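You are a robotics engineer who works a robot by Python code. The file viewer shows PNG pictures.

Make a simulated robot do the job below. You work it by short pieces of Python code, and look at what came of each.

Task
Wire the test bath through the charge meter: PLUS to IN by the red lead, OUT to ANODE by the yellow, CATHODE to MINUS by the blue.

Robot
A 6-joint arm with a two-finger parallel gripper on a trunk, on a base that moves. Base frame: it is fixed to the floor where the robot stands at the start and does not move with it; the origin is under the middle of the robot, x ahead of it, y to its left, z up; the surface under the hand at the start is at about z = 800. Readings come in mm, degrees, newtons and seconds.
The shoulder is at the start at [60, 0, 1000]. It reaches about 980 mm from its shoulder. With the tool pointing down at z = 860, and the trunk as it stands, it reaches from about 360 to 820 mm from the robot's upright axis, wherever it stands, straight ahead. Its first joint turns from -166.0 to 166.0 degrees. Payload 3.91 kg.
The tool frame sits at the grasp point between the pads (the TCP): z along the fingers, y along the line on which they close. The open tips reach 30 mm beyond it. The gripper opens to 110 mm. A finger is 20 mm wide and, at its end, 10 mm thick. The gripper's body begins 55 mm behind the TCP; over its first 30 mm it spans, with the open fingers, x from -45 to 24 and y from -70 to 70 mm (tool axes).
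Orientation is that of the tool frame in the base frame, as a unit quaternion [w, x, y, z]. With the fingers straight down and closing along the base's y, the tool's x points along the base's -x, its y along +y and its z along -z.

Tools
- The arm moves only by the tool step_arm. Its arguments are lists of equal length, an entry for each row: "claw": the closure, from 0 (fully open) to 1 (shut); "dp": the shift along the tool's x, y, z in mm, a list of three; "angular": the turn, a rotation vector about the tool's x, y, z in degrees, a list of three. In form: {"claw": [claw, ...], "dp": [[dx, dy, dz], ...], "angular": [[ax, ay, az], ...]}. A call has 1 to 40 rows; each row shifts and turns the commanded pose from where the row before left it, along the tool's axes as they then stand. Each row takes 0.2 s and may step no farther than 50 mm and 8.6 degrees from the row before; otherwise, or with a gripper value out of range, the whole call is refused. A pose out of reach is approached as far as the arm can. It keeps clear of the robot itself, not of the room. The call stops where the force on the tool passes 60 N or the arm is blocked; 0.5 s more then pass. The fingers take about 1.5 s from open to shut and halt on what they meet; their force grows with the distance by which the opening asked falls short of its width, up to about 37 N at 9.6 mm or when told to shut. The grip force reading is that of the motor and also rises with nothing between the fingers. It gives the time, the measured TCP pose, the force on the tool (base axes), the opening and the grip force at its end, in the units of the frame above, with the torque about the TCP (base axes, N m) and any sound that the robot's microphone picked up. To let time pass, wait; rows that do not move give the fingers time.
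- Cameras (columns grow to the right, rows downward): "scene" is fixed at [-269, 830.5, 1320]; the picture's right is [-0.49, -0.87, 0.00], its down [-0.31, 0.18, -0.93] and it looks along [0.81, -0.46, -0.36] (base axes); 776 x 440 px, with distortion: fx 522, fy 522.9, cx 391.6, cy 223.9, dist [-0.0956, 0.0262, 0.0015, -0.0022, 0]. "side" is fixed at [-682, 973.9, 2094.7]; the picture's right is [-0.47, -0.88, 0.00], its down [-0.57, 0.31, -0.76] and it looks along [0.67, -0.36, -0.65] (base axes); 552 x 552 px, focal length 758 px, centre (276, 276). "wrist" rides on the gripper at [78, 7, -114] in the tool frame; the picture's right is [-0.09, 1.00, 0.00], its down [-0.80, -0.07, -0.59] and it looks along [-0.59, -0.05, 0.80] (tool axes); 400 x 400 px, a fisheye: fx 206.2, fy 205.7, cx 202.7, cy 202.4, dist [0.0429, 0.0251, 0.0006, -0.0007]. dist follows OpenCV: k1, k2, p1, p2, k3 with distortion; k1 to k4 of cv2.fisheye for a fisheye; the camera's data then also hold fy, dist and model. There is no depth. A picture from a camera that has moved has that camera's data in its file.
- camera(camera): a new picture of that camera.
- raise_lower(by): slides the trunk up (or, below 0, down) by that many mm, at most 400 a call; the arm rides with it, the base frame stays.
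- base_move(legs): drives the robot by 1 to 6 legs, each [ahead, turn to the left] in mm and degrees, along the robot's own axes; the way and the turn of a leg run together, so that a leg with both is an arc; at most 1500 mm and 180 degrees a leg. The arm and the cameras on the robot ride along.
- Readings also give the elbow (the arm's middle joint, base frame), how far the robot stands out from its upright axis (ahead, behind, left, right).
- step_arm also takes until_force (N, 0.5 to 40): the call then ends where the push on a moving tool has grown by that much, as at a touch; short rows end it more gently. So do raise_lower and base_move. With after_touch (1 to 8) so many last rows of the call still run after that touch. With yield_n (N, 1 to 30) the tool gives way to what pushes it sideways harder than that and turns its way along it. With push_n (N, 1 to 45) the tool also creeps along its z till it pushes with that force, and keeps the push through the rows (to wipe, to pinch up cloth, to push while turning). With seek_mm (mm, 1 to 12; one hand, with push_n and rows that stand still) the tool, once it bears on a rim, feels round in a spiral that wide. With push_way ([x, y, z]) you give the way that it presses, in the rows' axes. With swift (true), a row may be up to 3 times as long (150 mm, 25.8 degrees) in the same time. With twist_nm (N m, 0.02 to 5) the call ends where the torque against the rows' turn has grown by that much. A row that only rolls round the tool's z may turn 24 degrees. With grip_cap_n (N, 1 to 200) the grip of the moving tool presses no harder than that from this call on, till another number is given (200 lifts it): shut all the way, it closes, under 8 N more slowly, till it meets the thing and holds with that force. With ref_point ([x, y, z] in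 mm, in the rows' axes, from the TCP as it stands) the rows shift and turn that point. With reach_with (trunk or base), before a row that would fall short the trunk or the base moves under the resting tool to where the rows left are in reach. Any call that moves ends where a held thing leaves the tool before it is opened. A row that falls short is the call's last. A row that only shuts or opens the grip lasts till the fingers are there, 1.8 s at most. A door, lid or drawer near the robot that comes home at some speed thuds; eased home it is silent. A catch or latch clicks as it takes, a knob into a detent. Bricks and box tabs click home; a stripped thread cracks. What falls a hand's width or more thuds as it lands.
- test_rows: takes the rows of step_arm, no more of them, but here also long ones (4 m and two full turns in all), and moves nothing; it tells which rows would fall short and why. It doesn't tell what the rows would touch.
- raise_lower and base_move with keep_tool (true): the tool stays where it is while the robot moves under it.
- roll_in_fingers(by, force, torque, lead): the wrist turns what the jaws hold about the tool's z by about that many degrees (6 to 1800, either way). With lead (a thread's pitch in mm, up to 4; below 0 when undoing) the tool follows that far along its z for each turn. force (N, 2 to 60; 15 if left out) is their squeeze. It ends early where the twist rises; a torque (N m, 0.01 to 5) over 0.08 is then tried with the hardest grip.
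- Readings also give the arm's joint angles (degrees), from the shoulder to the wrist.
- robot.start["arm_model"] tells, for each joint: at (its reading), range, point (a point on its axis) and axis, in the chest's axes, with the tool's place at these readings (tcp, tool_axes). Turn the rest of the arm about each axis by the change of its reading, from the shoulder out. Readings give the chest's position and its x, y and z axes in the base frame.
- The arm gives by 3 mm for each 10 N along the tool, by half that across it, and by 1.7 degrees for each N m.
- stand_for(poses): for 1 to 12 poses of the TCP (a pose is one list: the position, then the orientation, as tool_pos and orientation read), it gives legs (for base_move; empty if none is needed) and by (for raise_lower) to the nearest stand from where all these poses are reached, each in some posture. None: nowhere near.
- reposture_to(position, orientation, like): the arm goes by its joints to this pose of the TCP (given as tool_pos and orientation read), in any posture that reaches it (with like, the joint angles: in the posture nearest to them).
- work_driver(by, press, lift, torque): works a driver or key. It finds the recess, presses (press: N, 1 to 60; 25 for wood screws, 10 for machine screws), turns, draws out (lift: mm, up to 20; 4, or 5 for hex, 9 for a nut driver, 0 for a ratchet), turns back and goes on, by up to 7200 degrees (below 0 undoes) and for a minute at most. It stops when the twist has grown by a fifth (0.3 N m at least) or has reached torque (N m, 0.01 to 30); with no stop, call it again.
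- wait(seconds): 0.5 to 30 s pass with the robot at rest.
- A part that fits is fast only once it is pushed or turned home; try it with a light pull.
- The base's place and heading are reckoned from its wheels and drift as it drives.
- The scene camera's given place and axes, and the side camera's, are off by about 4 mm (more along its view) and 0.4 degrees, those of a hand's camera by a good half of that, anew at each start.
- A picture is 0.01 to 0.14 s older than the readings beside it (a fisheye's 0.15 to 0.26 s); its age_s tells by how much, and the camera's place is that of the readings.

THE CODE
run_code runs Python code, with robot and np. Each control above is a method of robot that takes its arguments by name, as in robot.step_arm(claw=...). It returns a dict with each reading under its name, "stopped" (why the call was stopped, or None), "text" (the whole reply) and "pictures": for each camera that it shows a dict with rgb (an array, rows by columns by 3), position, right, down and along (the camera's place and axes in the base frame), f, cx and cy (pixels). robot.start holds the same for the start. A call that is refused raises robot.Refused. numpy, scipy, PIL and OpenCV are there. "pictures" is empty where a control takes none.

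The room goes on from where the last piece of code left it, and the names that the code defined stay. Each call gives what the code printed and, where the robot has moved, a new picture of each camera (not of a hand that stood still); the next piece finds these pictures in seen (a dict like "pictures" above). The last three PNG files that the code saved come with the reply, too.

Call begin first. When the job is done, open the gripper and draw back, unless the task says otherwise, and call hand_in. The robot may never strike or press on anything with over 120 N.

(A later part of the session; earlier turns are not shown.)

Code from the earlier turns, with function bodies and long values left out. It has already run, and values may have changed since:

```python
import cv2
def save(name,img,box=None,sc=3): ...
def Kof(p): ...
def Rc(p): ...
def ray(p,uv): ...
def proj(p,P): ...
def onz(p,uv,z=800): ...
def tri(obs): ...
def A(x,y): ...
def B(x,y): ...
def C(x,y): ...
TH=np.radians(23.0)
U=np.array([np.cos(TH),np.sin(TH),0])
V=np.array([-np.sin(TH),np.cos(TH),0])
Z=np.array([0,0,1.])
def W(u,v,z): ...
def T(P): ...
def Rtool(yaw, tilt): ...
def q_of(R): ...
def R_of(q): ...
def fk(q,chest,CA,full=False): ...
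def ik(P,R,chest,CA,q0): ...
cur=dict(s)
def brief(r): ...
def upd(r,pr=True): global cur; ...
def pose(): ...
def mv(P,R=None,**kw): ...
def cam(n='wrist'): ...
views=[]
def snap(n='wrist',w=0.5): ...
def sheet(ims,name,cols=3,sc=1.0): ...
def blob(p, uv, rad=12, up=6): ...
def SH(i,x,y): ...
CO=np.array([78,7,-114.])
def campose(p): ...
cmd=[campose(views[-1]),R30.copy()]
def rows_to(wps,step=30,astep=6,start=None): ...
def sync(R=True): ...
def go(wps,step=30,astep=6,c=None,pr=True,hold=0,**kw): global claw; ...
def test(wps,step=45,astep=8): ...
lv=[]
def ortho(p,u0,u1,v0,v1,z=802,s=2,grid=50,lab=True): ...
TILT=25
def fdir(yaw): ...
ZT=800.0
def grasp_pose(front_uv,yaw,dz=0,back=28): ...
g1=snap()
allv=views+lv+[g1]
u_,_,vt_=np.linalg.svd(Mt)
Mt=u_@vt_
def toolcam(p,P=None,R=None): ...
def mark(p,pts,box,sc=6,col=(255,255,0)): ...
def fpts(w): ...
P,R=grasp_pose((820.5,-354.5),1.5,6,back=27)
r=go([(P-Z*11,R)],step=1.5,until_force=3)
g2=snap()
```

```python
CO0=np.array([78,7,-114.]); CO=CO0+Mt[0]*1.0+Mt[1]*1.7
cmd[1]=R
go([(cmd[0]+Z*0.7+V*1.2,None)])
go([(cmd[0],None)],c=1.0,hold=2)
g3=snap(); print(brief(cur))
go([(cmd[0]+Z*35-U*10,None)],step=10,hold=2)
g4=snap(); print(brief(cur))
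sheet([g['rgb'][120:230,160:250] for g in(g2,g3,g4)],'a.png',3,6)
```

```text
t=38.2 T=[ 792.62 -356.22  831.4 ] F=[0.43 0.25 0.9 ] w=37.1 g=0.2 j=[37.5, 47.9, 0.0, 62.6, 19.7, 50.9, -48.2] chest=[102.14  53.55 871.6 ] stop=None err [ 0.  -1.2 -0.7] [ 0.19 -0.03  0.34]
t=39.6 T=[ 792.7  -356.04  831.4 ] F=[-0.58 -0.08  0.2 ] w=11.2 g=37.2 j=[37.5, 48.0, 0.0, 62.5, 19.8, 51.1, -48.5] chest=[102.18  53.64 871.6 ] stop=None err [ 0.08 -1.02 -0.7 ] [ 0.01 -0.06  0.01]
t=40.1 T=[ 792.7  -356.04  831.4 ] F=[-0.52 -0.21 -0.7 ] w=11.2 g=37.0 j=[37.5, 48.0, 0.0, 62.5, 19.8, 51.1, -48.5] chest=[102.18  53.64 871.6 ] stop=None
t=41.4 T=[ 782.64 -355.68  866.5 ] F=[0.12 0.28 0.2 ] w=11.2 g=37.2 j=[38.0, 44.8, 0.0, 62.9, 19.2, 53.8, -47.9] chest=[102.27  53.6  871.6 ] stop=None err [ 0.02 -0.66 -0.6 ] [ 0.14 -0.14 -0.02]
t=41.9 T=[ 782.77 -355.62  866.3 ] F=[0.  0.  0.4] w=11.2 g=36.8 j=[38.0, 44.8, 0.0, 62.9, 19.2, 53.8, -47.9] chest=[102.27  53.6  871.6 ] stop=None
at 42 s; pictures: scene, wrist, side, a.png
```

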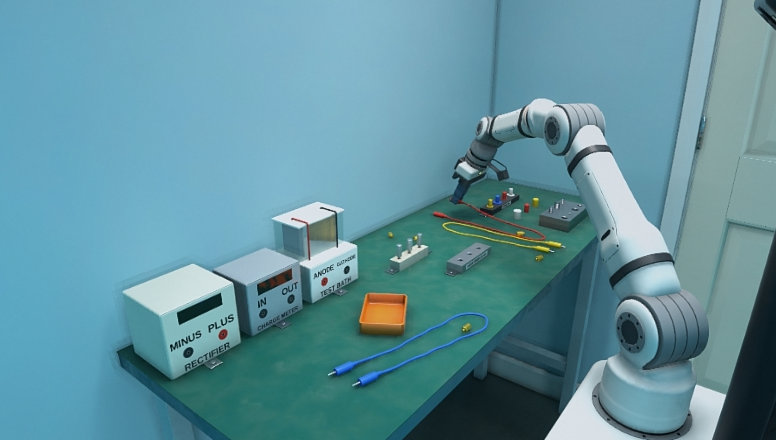

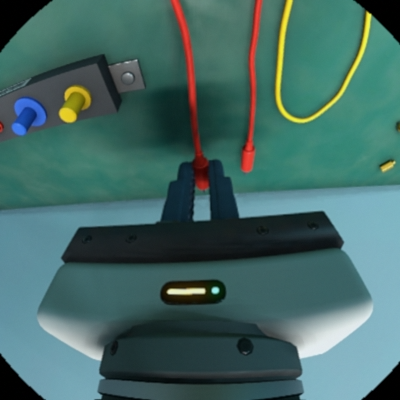

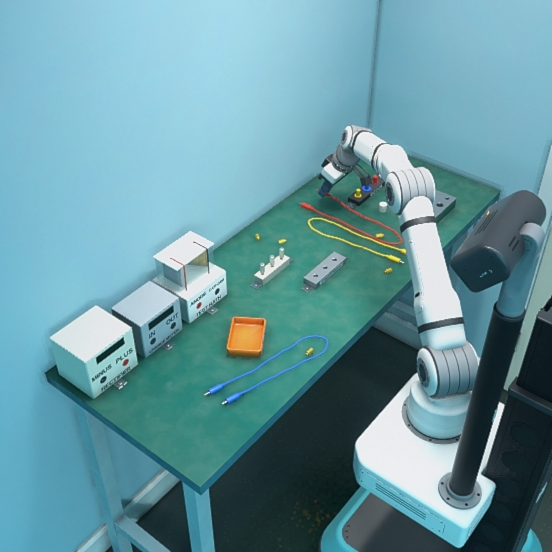

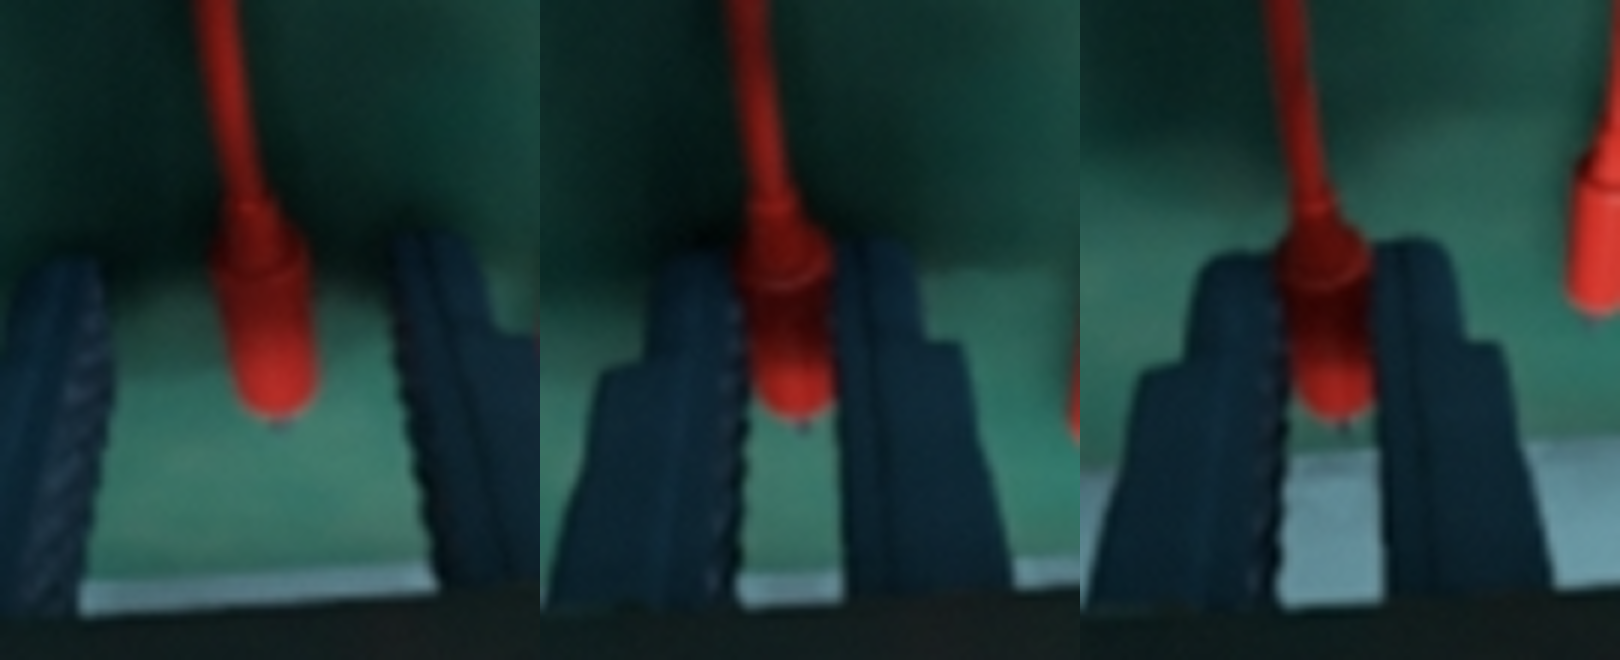

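```python
wps=[(W(725,-357,920),Rtool(0,35)),(W(630,-366,1020),Rtool(0,45)),(W(570,-350,1095),Rtool(0,50))]
test(wps)
go(wps,step=18,hold=2)
a=cam('scene');b=cam('side')
save('a.png',a['rgb'],(370,60,650,300),4); save('b.png',b['rgb'],(270,100,480,300),4)
```

```text
every row is in reach
t=46.3 T=[ 570.1  -349.65 1094.  ] F=[-0.09  0.04  0.4 ] w=11.2 g=37.3 j=[58.5, 9.5, 0.0, 91.5, 49.5, 58.5, -77.1] chest=[102.18  53.64 871.6 ] stop=None err [ 0.1   0.35 -1.  ] [0.09 0.15 0.19]
at 46 s; pictures: scene, wrist, side, a.png, b.png
```

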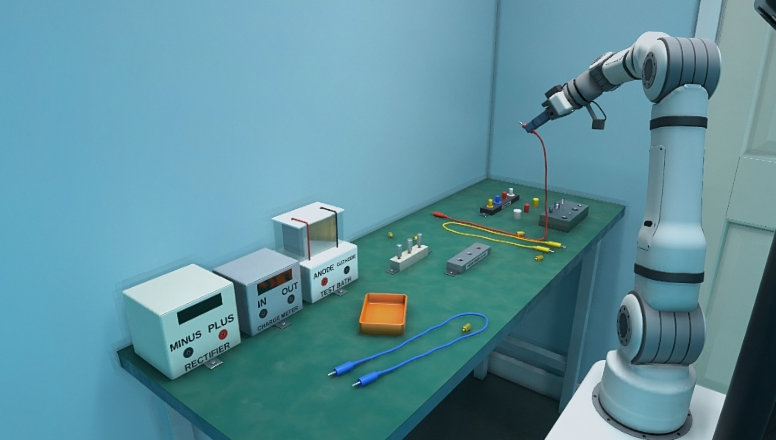

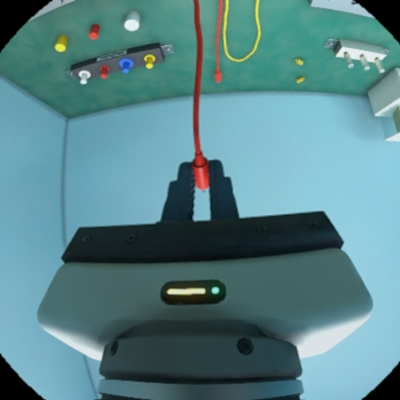

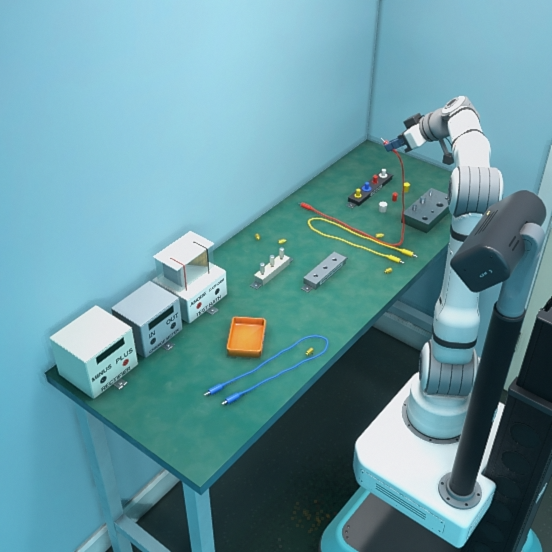

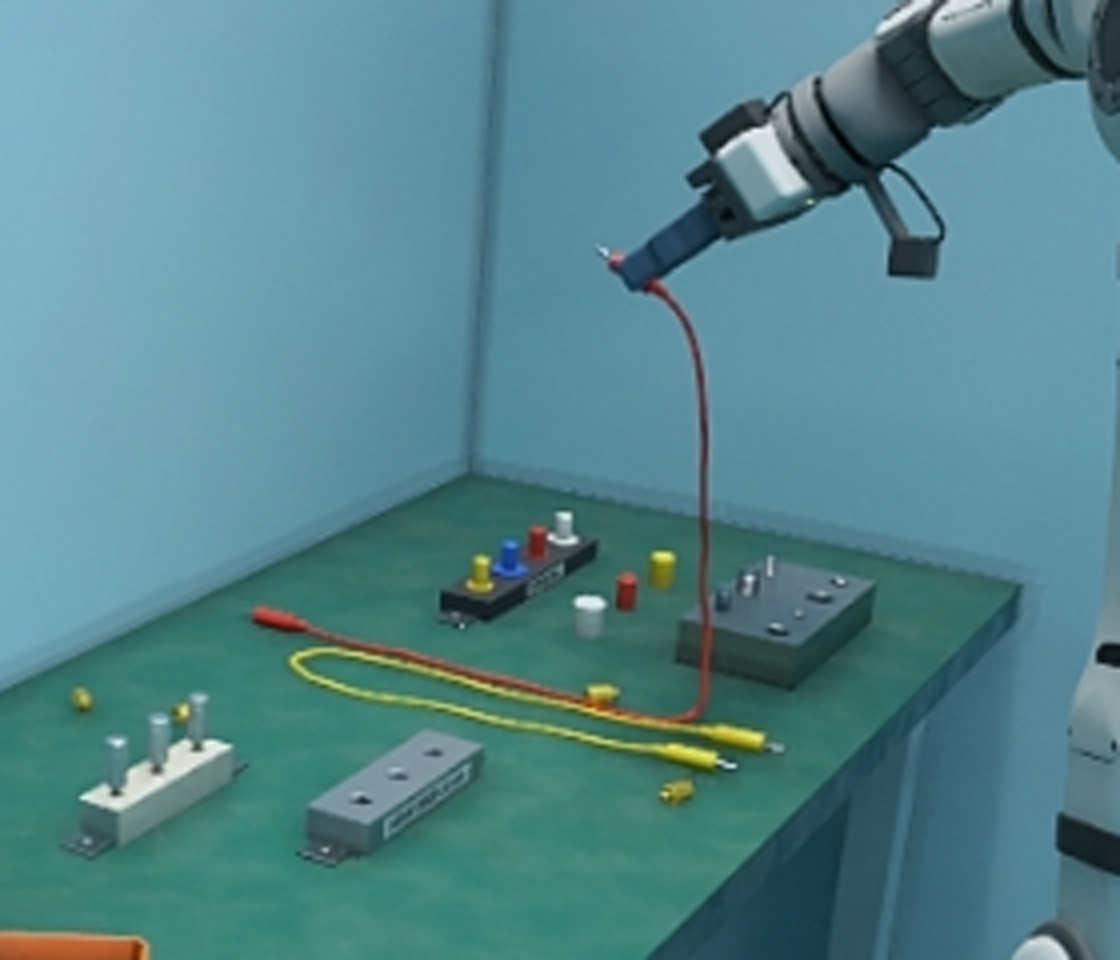

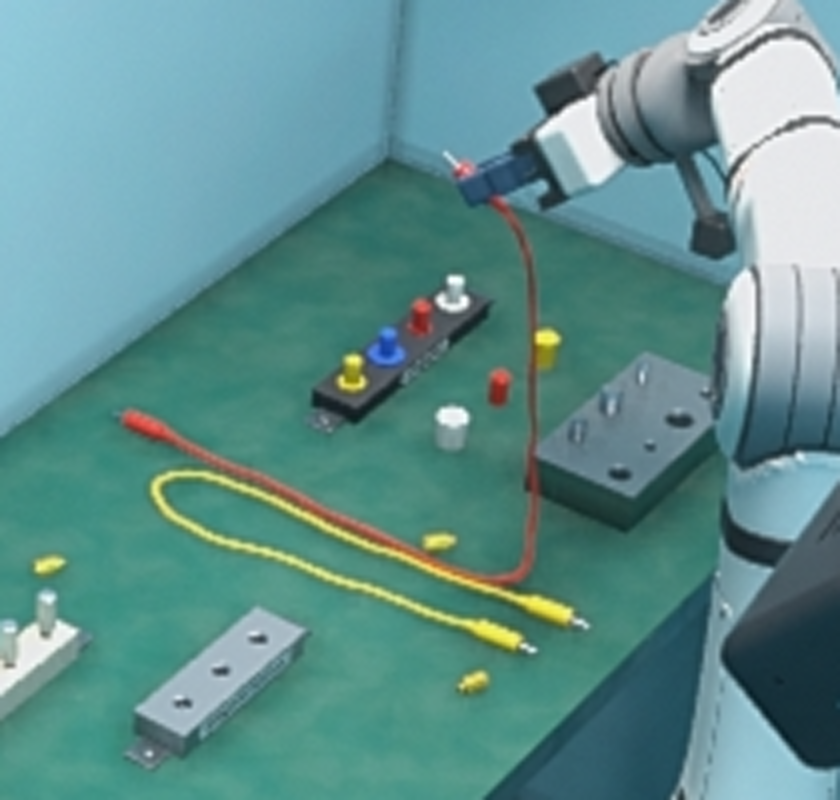

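```python
def trunk(by,**kw):
    z0=cur['chest position'][2]
    r=upd(robot.raise_lower(by=by,**kw),False)
    if not kw.get('keep_tool'): cmd[0]=cmd[0]+Z*by
    print(brief(r),'err',T(pose()[0]-cmd[0]))
    if r['stopped']: sync()
go([(W(590,-312,1130),None),(W(630,-306,1175),None)],step=15)
trunk(80)
go([(W(710,-306,1265),None)],step=15)
trunk(100)
go([(W(770,-306,1380),None)],step=15)
trunk(120)
upd(robot.wait(seconds=1.5))
a=cam('scene');b=cam('side')
save('a.png',a['rgb'],(370,60,650,300),4); save('b.png',b['rgb'],(240,50,480,300),4)
```

```text
t=48.5 T=[ 629.24 -304.25 1175.  ] F=[ 0.13 -0.71 -0.7 ] w=11.2 g=36.6 j=[49.4, 9.7, 0.0, 78.8, 41.3, 61.0, -59.4] chest=[102.14  53.55 871.6 ] stop=None err [-0.76  1.75  0.  ] [0.26 0.06 0.23]
t=50.1 T=[ 629.23 -305.55 1255.  ] F=[-0.5  0.1 -0.1] w=11.2 g=36.8 j=[49.5, 9.7, 0.0, 78.8, 41.3, 61.0, -59.5] chest=[102.21  53.95 951.5 ] stop=None err [-0.77  0.45  0.  ]
t=51.9 T=[ 708.5  -304.11 1264.6 ] F=[0.08 0.18 0.  ] w=11.2 g=37.1 j=[42.8, 18.7, 0.0, 65.0, 36.3, 60.3, -50.4] chest=[101.98  53.94 951.5 ] stop=None err [-1.5   1.89 -0.4 ] [ 0.3  -0.16 -0.06]
t=53.8 T=[ 709.72 -304.3  1364.2 ] F=[-0.67 -0.8   0.  ] w=11.2 g=37.3 j=[42.8, 18.9, 0.0, 64.8, 36.3, 60.3, -50.3] chest=[ 101.62   51.81 1051.2 ] stop=None err [-0.28  1.7  -0.8 ]
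t=55.3 T=[ 769.66 -303.34 1381.  ] F=[-0.68 -0.58 -0.5 ] w=11.2 g=36.9 j=[38.7, 28.7, 0.0, 47.0, 31.5, 64.7, -41.6] chest=[ 101.35   51.93 1051.3 ] stop=None err [-0.34  2.66  1.  ] [ 0.3  -0.16 -0.06]
t=57.5 T=[ 771.06 -304.91 1500.5 ] F=[ 0.42  0.47 -0.6 ] w=11.2 g=37.4 j=[38.8, 28.5, 0.0, 47.3, 31.6, 64.6, -41.7] chest=[ 101.39   54.08 1170.7 ] stop=None err [1.06 1.09 0.5 ]
t=59.0 T=[ 771.02 -305.01 1500.7 ] F=[-0.11  0.26 -0.4 ] w=11.2 g=37.0 j=[38.8, 28.6, 0.0, 47.2, 31.5, 64.7, -41.7] chest=[ 101.43   54.17 1170.7 ] stop=None
at 59 s; pictures: scene, wrist, side, a.png, b.png
```

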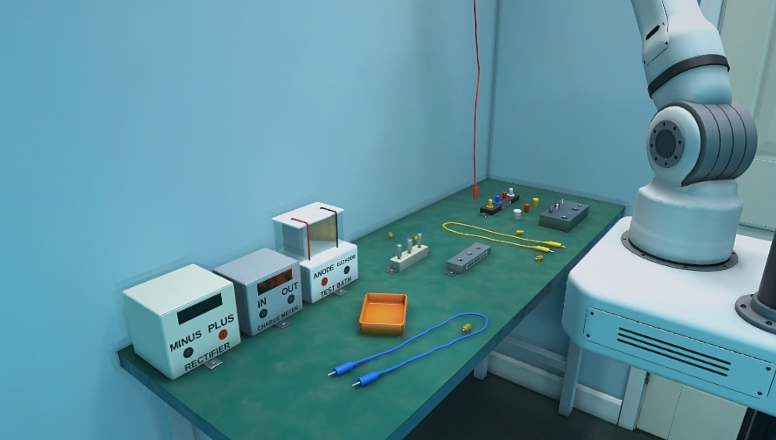

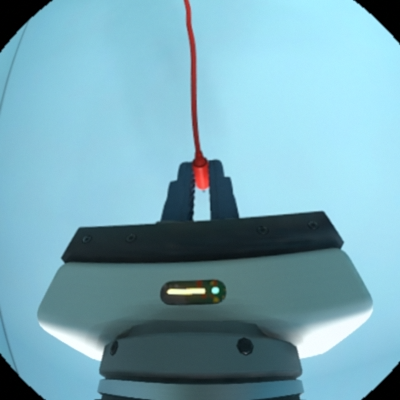

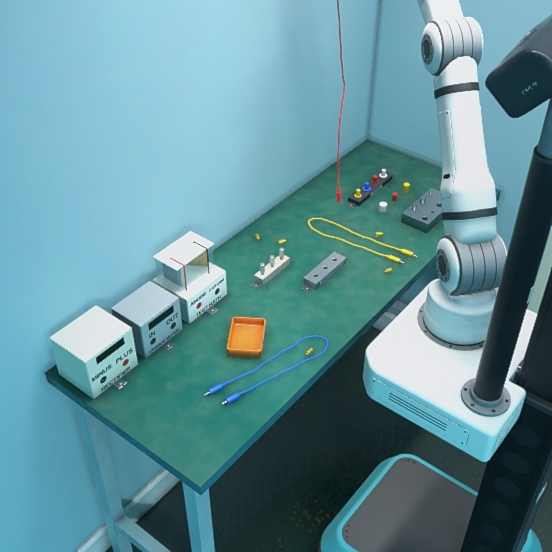

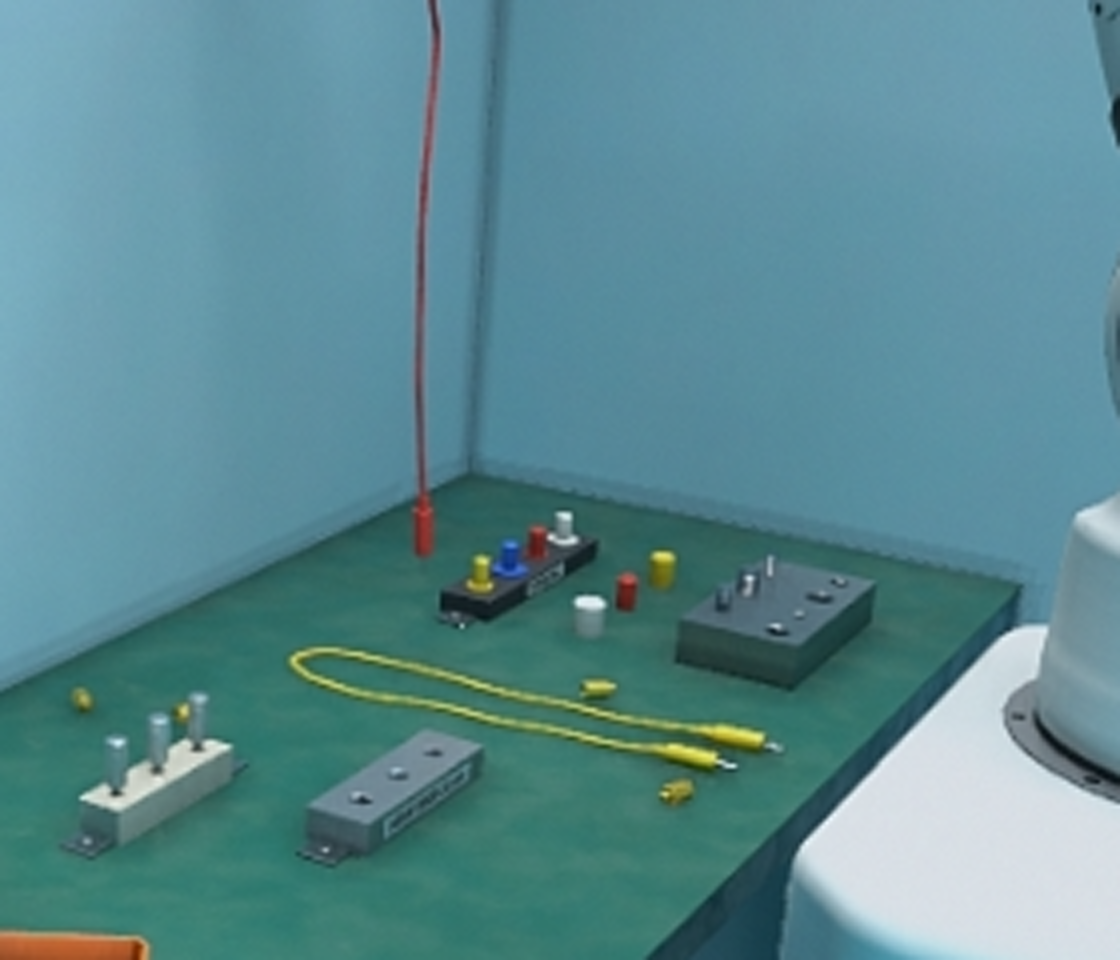

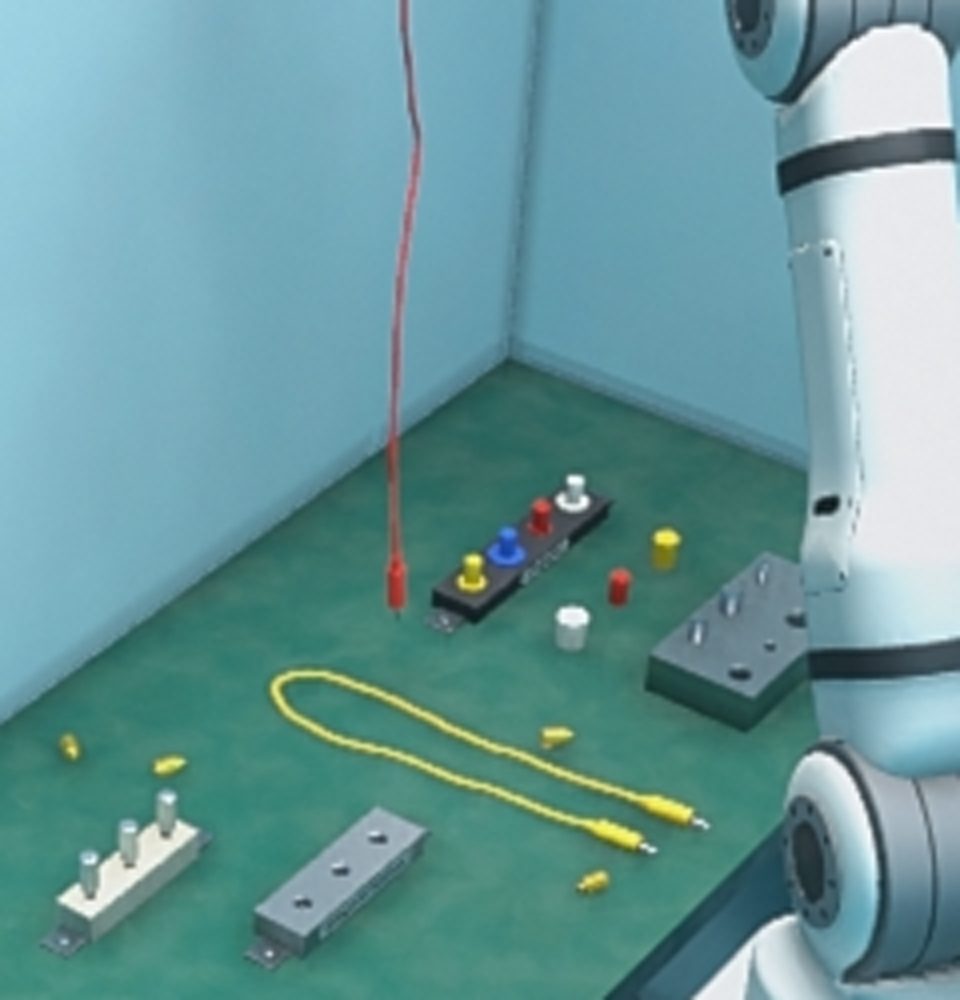

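```python
OFF=W(-16.5,10.7,0)
def fx(p): q=dict(p); q['position']=p['position']+OFF; return q
print(T(tri([(fx(a),(370+424/4,60+556/4)),(fx(b),(240+397/4,50+608/4))])[0]))
wps=[(W(700,-280,1560),None),(W(600,-150,1560),Rtool(0,45)),(W(600,100,1560),Rtool(0,45)),(W(660,400,1540),Rtool(0,45)),(W(690,470,1530),Rtool(0,45))]
test(wps)
```

```text
[ 691.28 -297.68  882.28]
every row is in reach
at 62 s; pictures: scene, wrist, side
```

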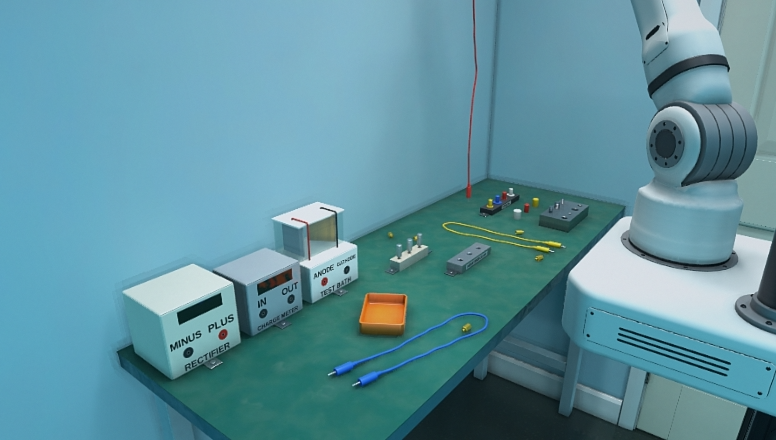

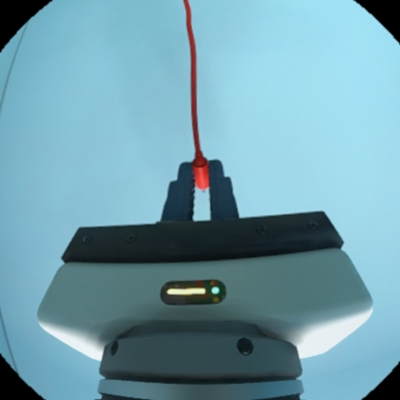

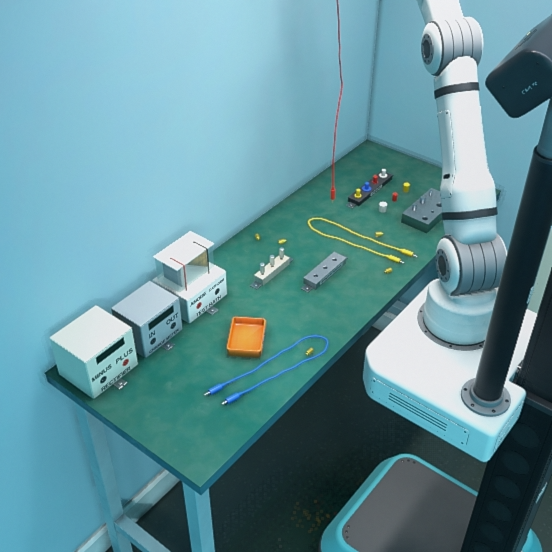

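```python
wps=[(W(720,-280,1560),None),(W(630,-150,1560),Rtool(0,45)),(W(620,100,1560),Rtool(0,45)),(W(660,380,1540),Rtool(0,45)),(W(700,425,1500),Rtool(0,45))]
go(wps,step=24)
upd(robot.wait(seconds=6))
def redtip(p,box):
    im=p['rgb'][box[1]:box[3],box[0]:box[2]].astype(int)
    m=(im[...,0]>110)&(im[...,0]>im[...,1]*1.7)&(im[...,0]>im[...,2]*1.7)
    return m
ims=[]
for i in range(4):
    ims.append(cam('scene')['rgb'][200:420,180:480]); robot.wait(seconds=0.5)
sheet(ims,'a.png',2,2.5)
```

```text
t=70.5 T=[ 703.45  424.92 1501.  ] F=[ 0.04  0.09 -0.5 ] w=11.2 g=36.6 j=[-43.0, 23.0, 0.0, 54.1, -31.6, 69.9, 45.6] chest=[ 101.26   54.03 1170.7 ] stop=None err [ 3.45 -0.08  1.  ] [ 0.25 -0.31  0.03]
t=76.6 T=[ 703.58  424.97 1500.8 ] F=[0.22 0.01 0.  ] w=11.2 g=36.9 j=[-43.0, 22.9, 0.0, 54.1, -31.6, 69.9, 45.6] chest=[ 101.38   54.31 1170.7 ] stop=None
at 79 s; pictures: scene, wrist, side, a.png
```

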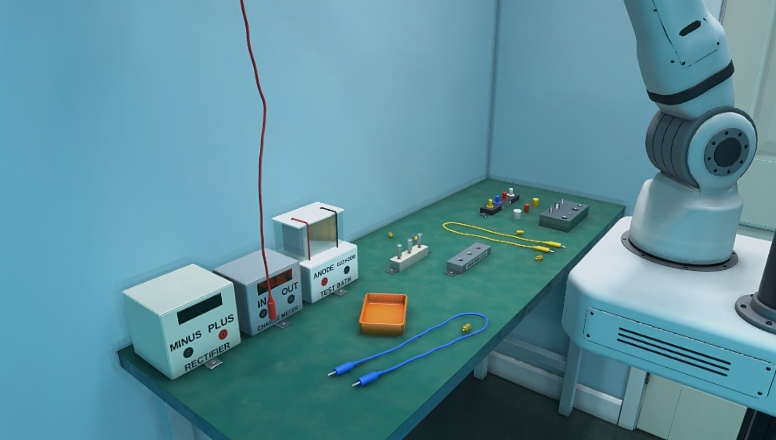

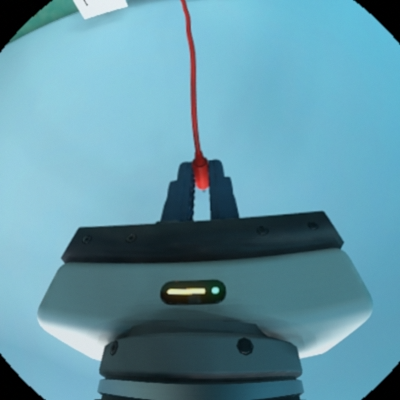

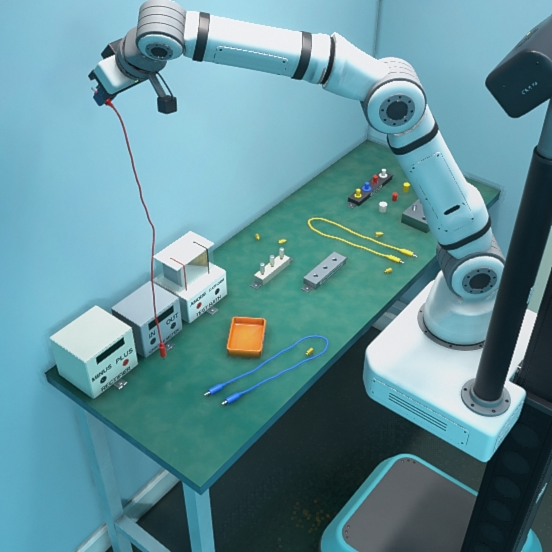

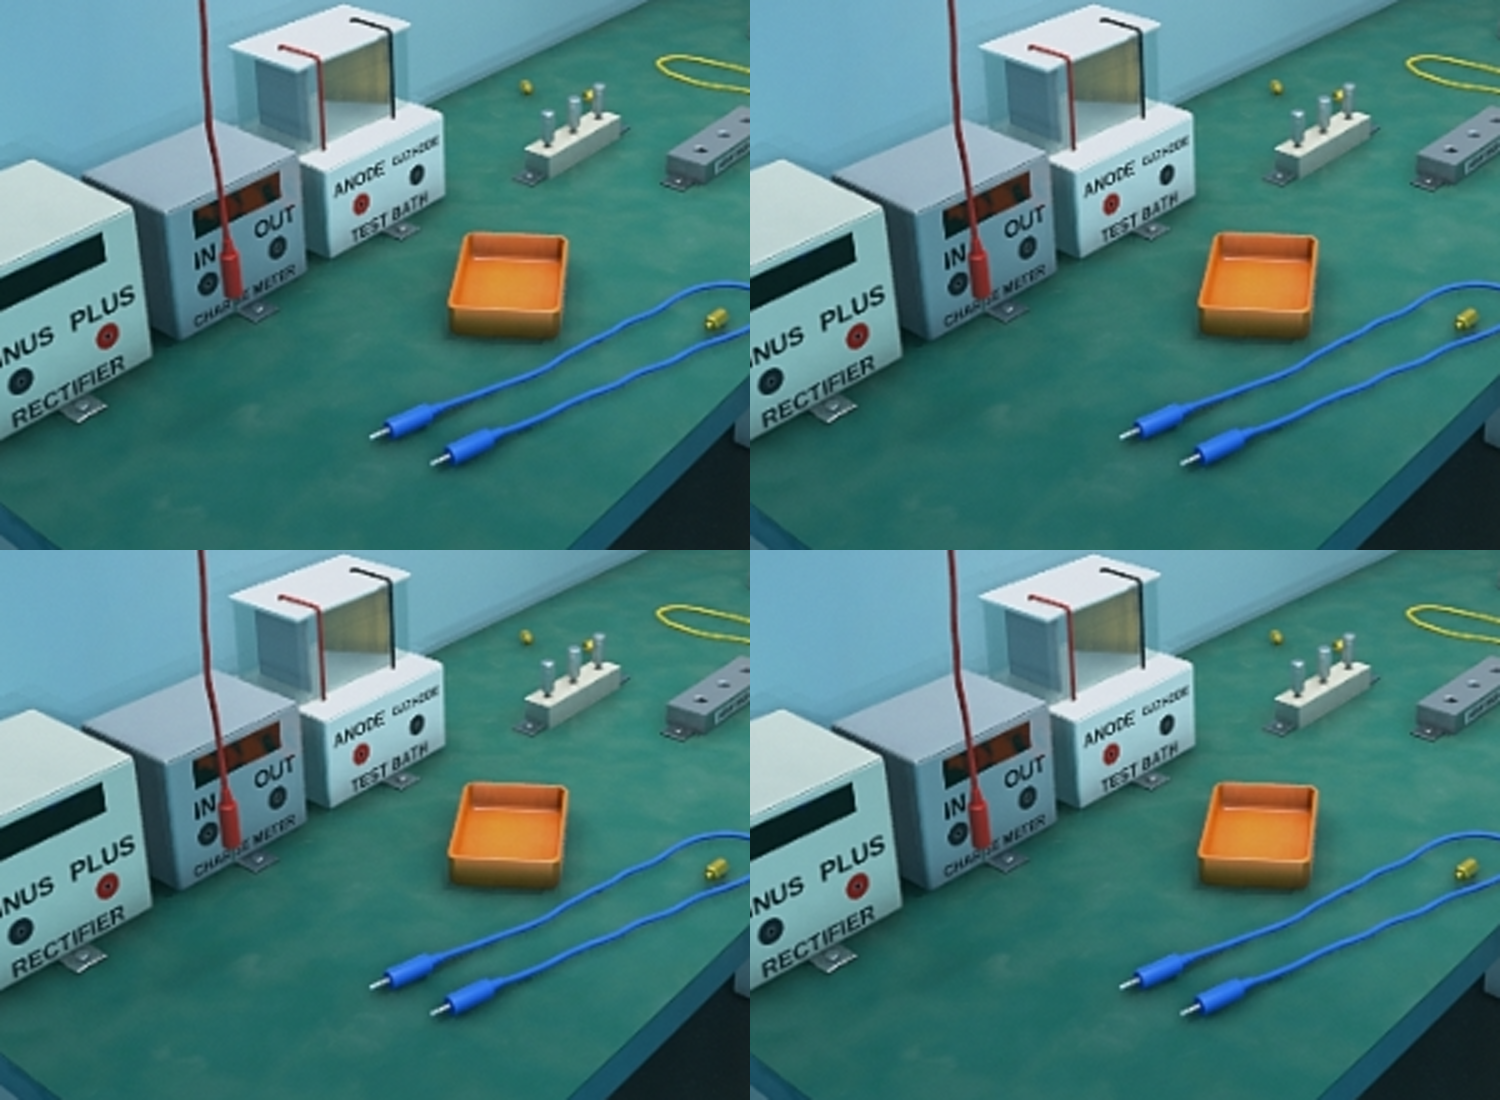

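```python
a=cam('scene');b=cam('side')
print(T(tri([(fx(a),(273,320)),(fx(b),(163,357))])[0]))
sync(False)
go([(W(738,398,1470),None)],step=10)
upd(robot.wait(seconds=3))
go([(W(738,398,1440),None),(W(690,415,1425),None),(W(640,437,1385),None),(W(575,462,1305),None)],step=10)
upd(robot.wait(seconds=1))
a=cam('scene');b=cam('side')
save('a.png',a['rgb'],(150,220,480,440),4); save('b.png',b['rgb'],(40,250,340,500),4)
```

```text
[660.76 422.33 870.28]
t=80.2 T=[ 735.66  399.19 1471.4 ] F=[-0.17 -0.15  0.  ] w=11.2 g=37.1 j=[-38.6, 22.7, 0.0, 59.2, -30.3, 63.5, 44.3] chest=[ 101.34   54.21 1170.7 ] stop=None err [-2.34  1.19  1.4 ] [ 0.39 -0.3   0.1 ]
t=83.3 T=[ 735.7   399.28 1471.5 ] F=[ 0.96 -0.3   0.  ] w=11.2 g=37.2 j=[-38.6, 22.7, 0.0, 59.2, -30.3, 63.6, 44.3] chest=[ 101.47   54.27 1170.7 ] stop=None
t=89.0 T=[ 574.55  464.21 1303.7 ] F=[ 0.2 -0.3 -0.4] w=11.2 g=37.1 j=[-56.7, 13.7, 0.0, 98.2, -49.7, 51.9, 83.5] chest=[ 101.25   54.25 1170.7 ] stop=None err [-0.45  2.21 -1.3 ] [ 0.24 -0.35  0.01]
t=90.1 T=[ 574.88  463.96 1304.  ] F=[-0.95  0.08 -0.4 ] w=11.2 g=37.0 j=[-56.7, 13.7, 0.0, 98.1, -49.6, 51.9, 83.4] chest=[ 101.34   54.21 1170.7 ] stop=None
at 90 s; pictures: scene, wrist, side, a.png, b.png
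```

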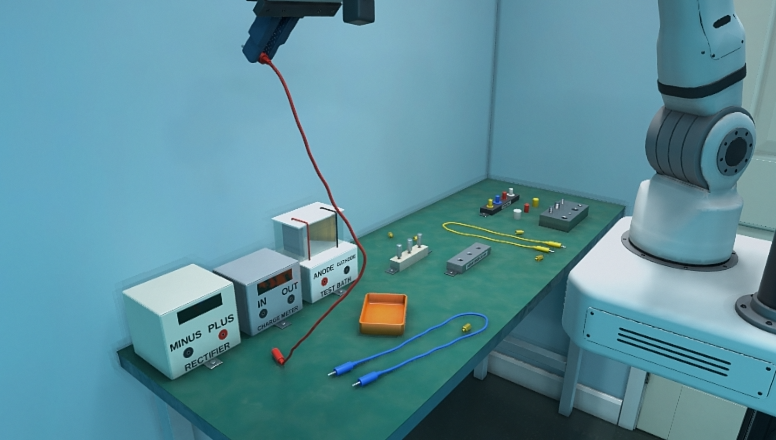

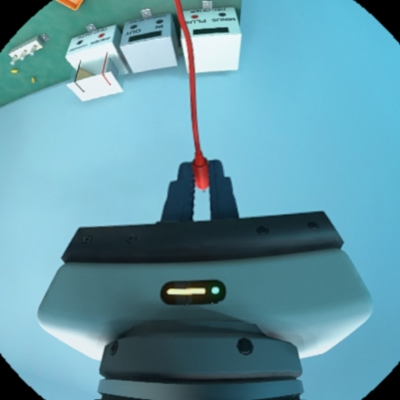

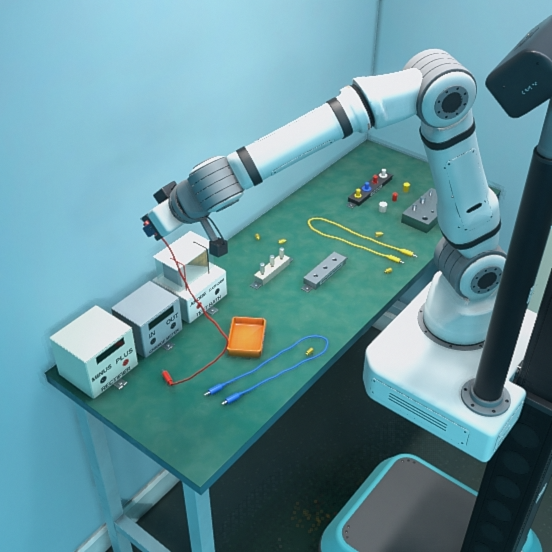

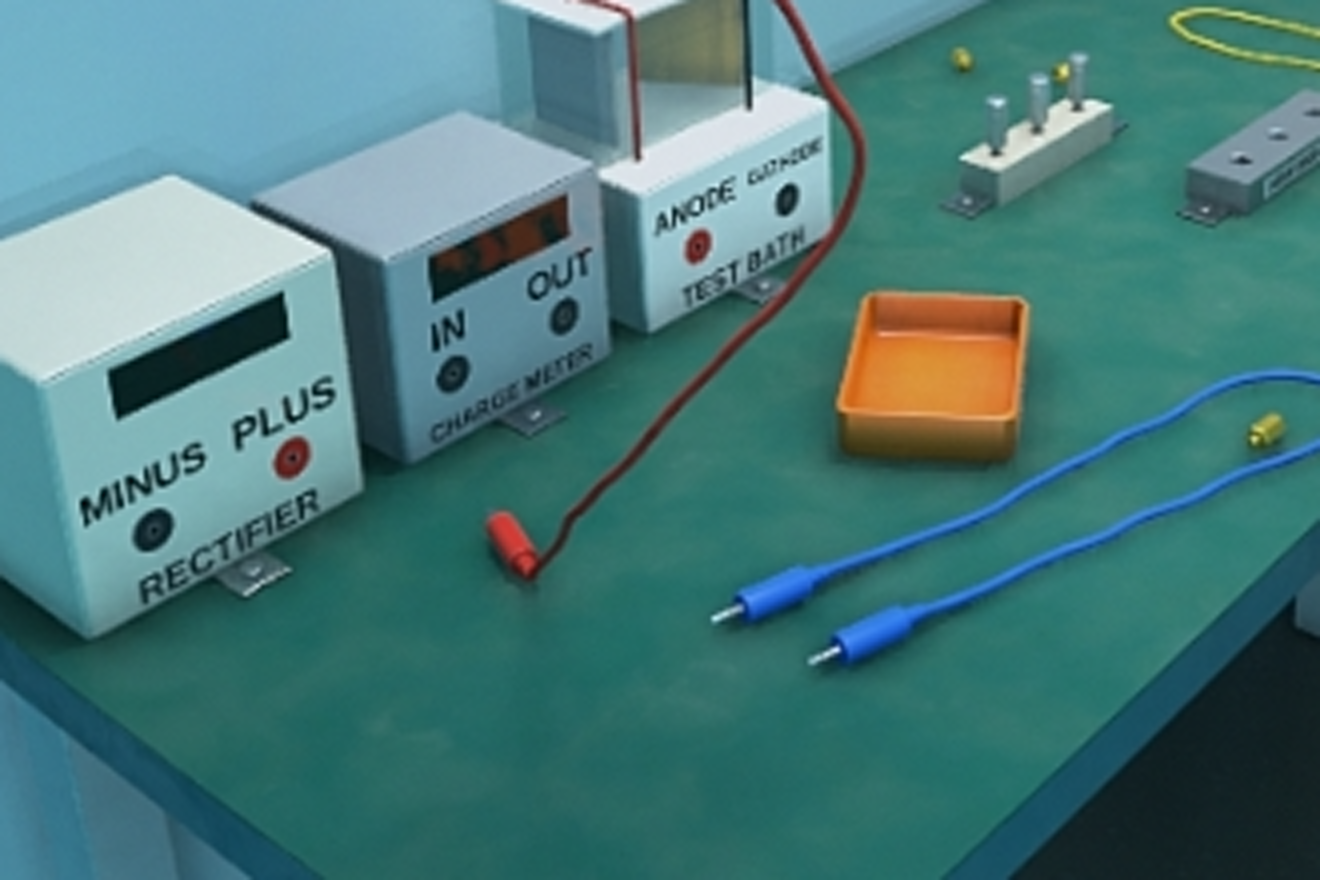

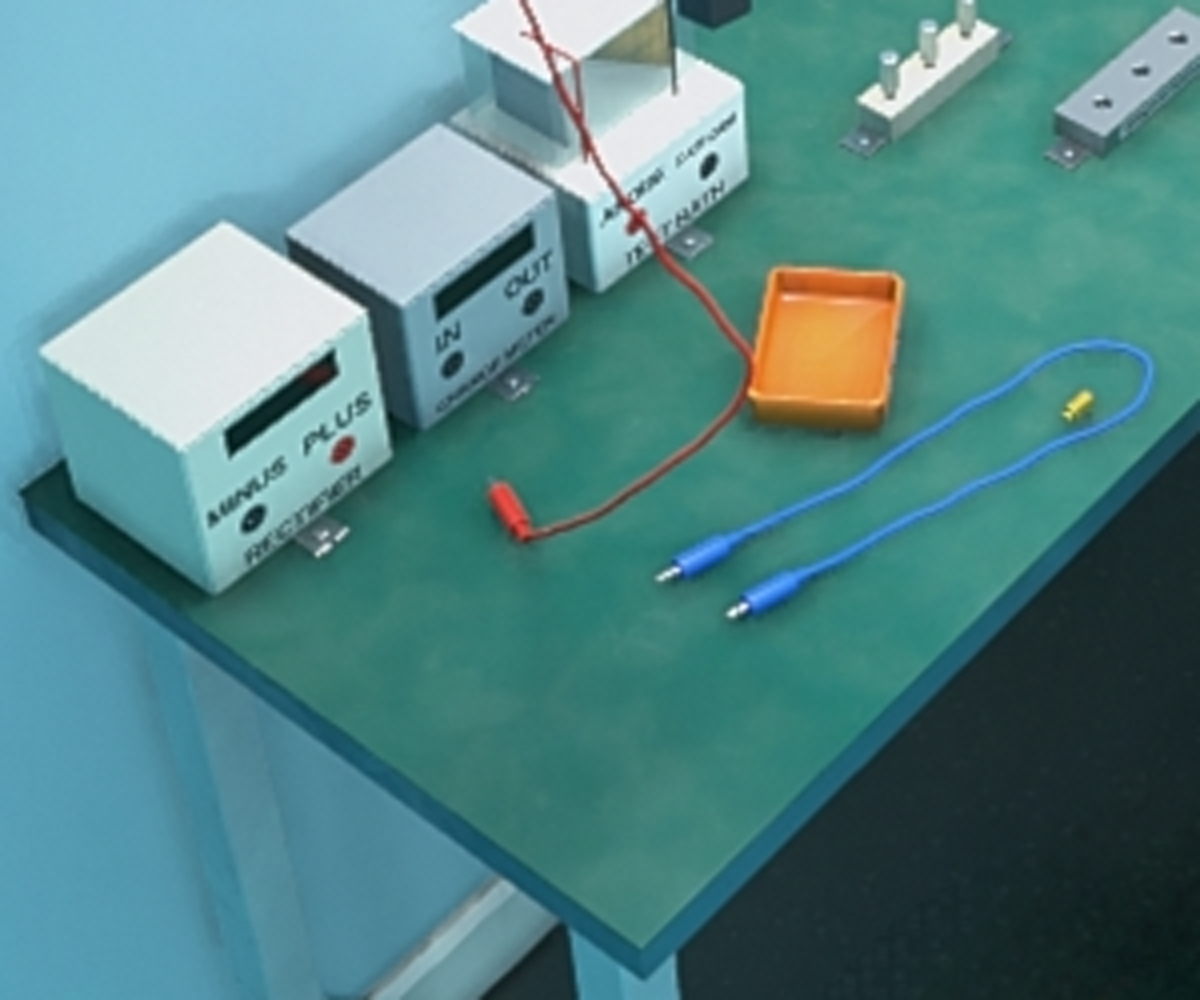

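```python
def A2(x,y): return (150+(x+.5)/4-.5,220+(y+.5)/4-.5)
def B2(x,y): return (40+(x+.5)/4-.5,250+(y+.5)/4-.5)
for pa,pb in [((497,518),(497,487)),((532,575),(527,537)),((572,517),(607,512)),((862,160),(751,365))]:
    X,e=tri([(fx(a),A2(*pa)),(fx(b),B2(*pb))]);print(T(X),np.array(e).ravel())
trunk(-150,keep_tool=True)
wps=[(W(540,520,1270),None),(W(520,570,1200),None)]
test(wps)
go(wps,step=10)
upd(robot.wait(seconds=1))
def look(b1=(150,220,480,440),b2=(40,250,340,500)):
    global a,b
    a=cam('scene');b=cam('side')
    save('a.png',a['rgb'],b1,3); save('b.png',b['rgb'],b2,3)
look()
```

```text
[681.34 409.96 798.62] [-0.53  0.12  0.39 -0.11]
[644.55 423.21 793.37] [-0.58  0.12  0.42 -0.1 ]
[589.18 428.06 852.1 ] [ 7.81 -1.83 -5.46  1.44]
[ 473.08  408.18 1027.55] [-1.75 -0.15  1.17  0.09]
t=92.8 T=[ 574.26  463.25 1304.7 ] F=[ 0.26  0.11 -0.4 ] w=11.2 g=36.3 j=[-56.7, 12.0, 0.0, 77.5, -40.3, 67.9, 65.2] chest=[ 101.79   53.48 1024.2 ] stop=None err [-0.74  1.25 -0.3 ]
every row is in reach
t=96.6 T=[ 518.24  572.63 1198.7 ] F=[-0.67 -0.04 -0.7 ] w=11.2 g=37.1 j=[-67.6, 22.9, 0.0, 78.4, -46.0, 66.8, 82.5] chest=[ 101.75   53.39 1024.3 ] stop=None err [-1.76  2.63 -1.3 ] [ 0.39 -0.3   0.1 ]
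t=97.7 T=[ 518.33  572.59 1198.7 ] F=[-0.29 -0.42  0.5 ] w=11.2 g=37.0 j=[-67.6, 22.8, 0.0, 78.4, -46.0, 66.8, 82.5] chest=[ 101.7    53.52 1024.3 ] stop=None
at 98 s; pictures: scene, wrist, side, a.png, b.png
```

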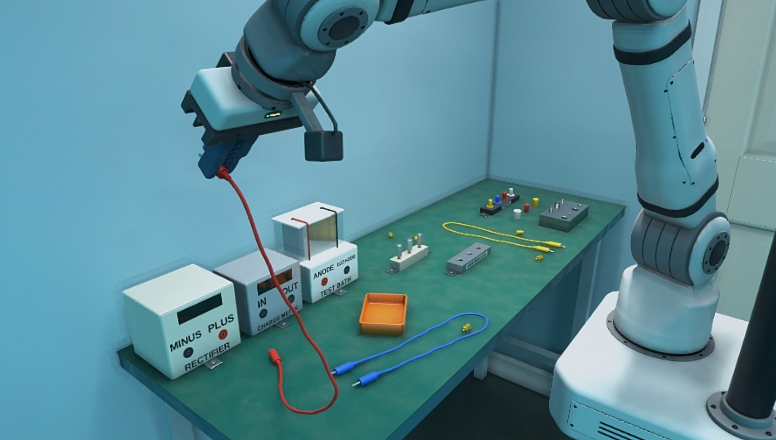

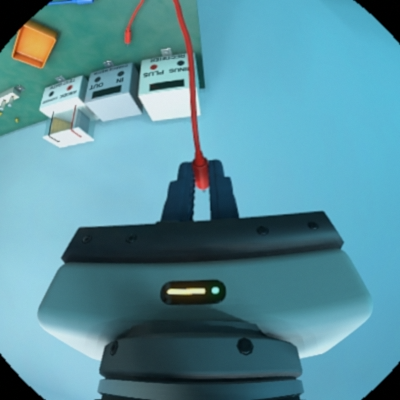

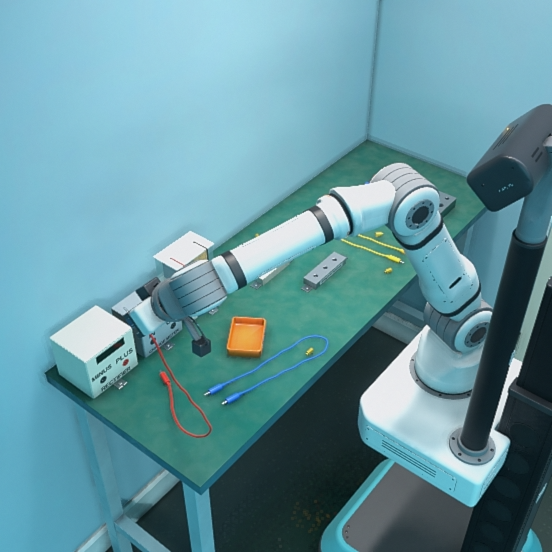

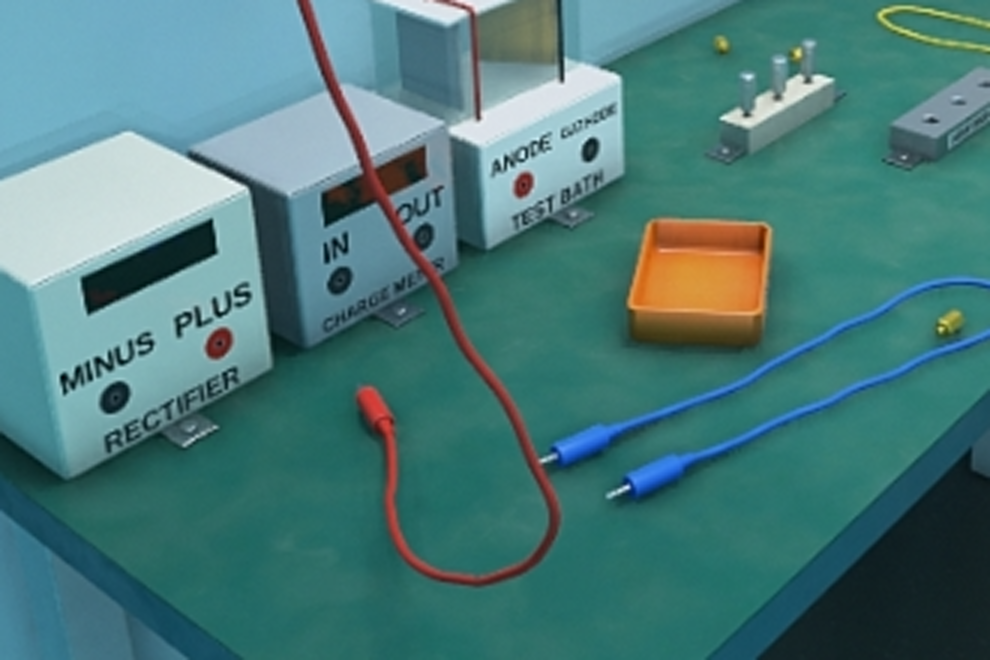

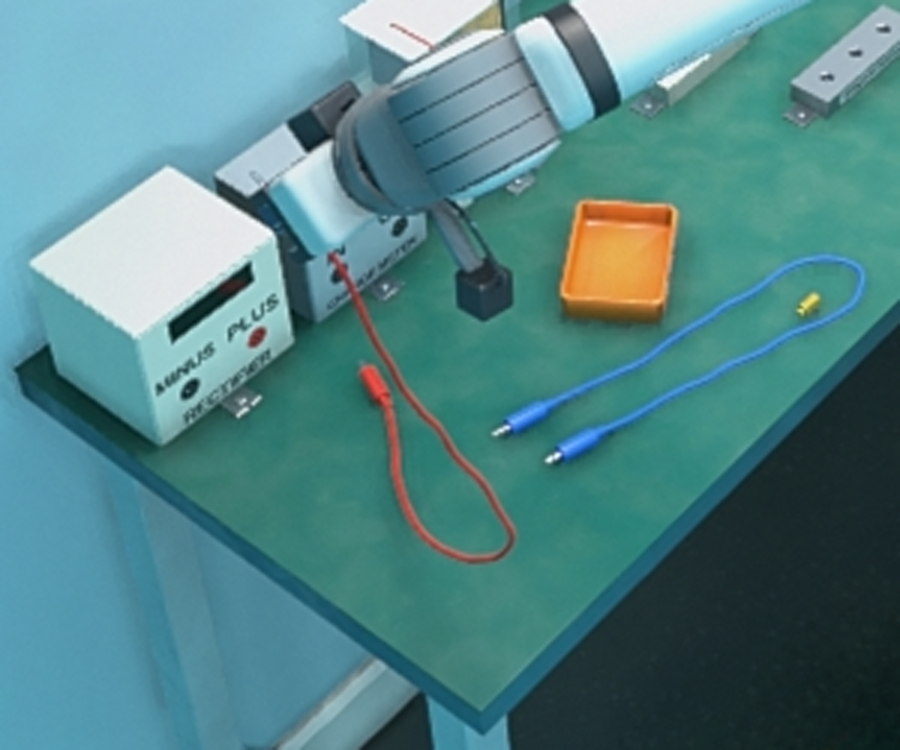

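```python
go([(W(560,575,1080),Rtool(0,38))],step=10)
trunk(-152,keep_tool=True)
R25=Rtool(0,25)
wps=[(W(620,555,970),Rtool(0,30)),(W(670,500,900),R25),(W(685,461,875),R25)]
test(wps)
go(wps,step=10)
h1=snap(); look(); save('c.png',h1['rgb'],(140,100,280,230),6)
```

```text
t=103.3 T=[ 558.61  576.35 1078.6 ] F=[ 0.42 -0.29 -0.8 ] w=11.2 g=37.3 j=[-62.4, 30.0, 0.0, 83.3, -42.1, 55.1, 84.1] chest=[ 101.92   53.53 1024.3 ] stop=None err [-1.39  1.35 -1.4 ] [-0.08 -0.15  0.07]
t=106.2 T=[ 558.83  575.61 1078.6 ] F=[0.  0.  0.4] w=11.2 g=36.7 j=[-62.3, 27.3, 0.0, 63.4, -35.1, 72.9, 68.4] chest=[103.6   53.14 869.4 ] stop=None err [-1.17  0.61 -1.4 ]
every row is in reach
t=112.4 T=[683.67 461.24 873.3 ] F=[0.21 0.24 1.4 ] w=11.2 g=37.4 j=[-42.8, 32.4, 0.0, 83.3, -22.9, 47.9, 56.3] chest=[103.68  53.33 869.5 ] stop=None err [-1.33  0.24 -1.7 ] [0.01 0.13 0.08]
at 113 s; pictures: scene, wrist, side, a.png, b.png, c.png
```

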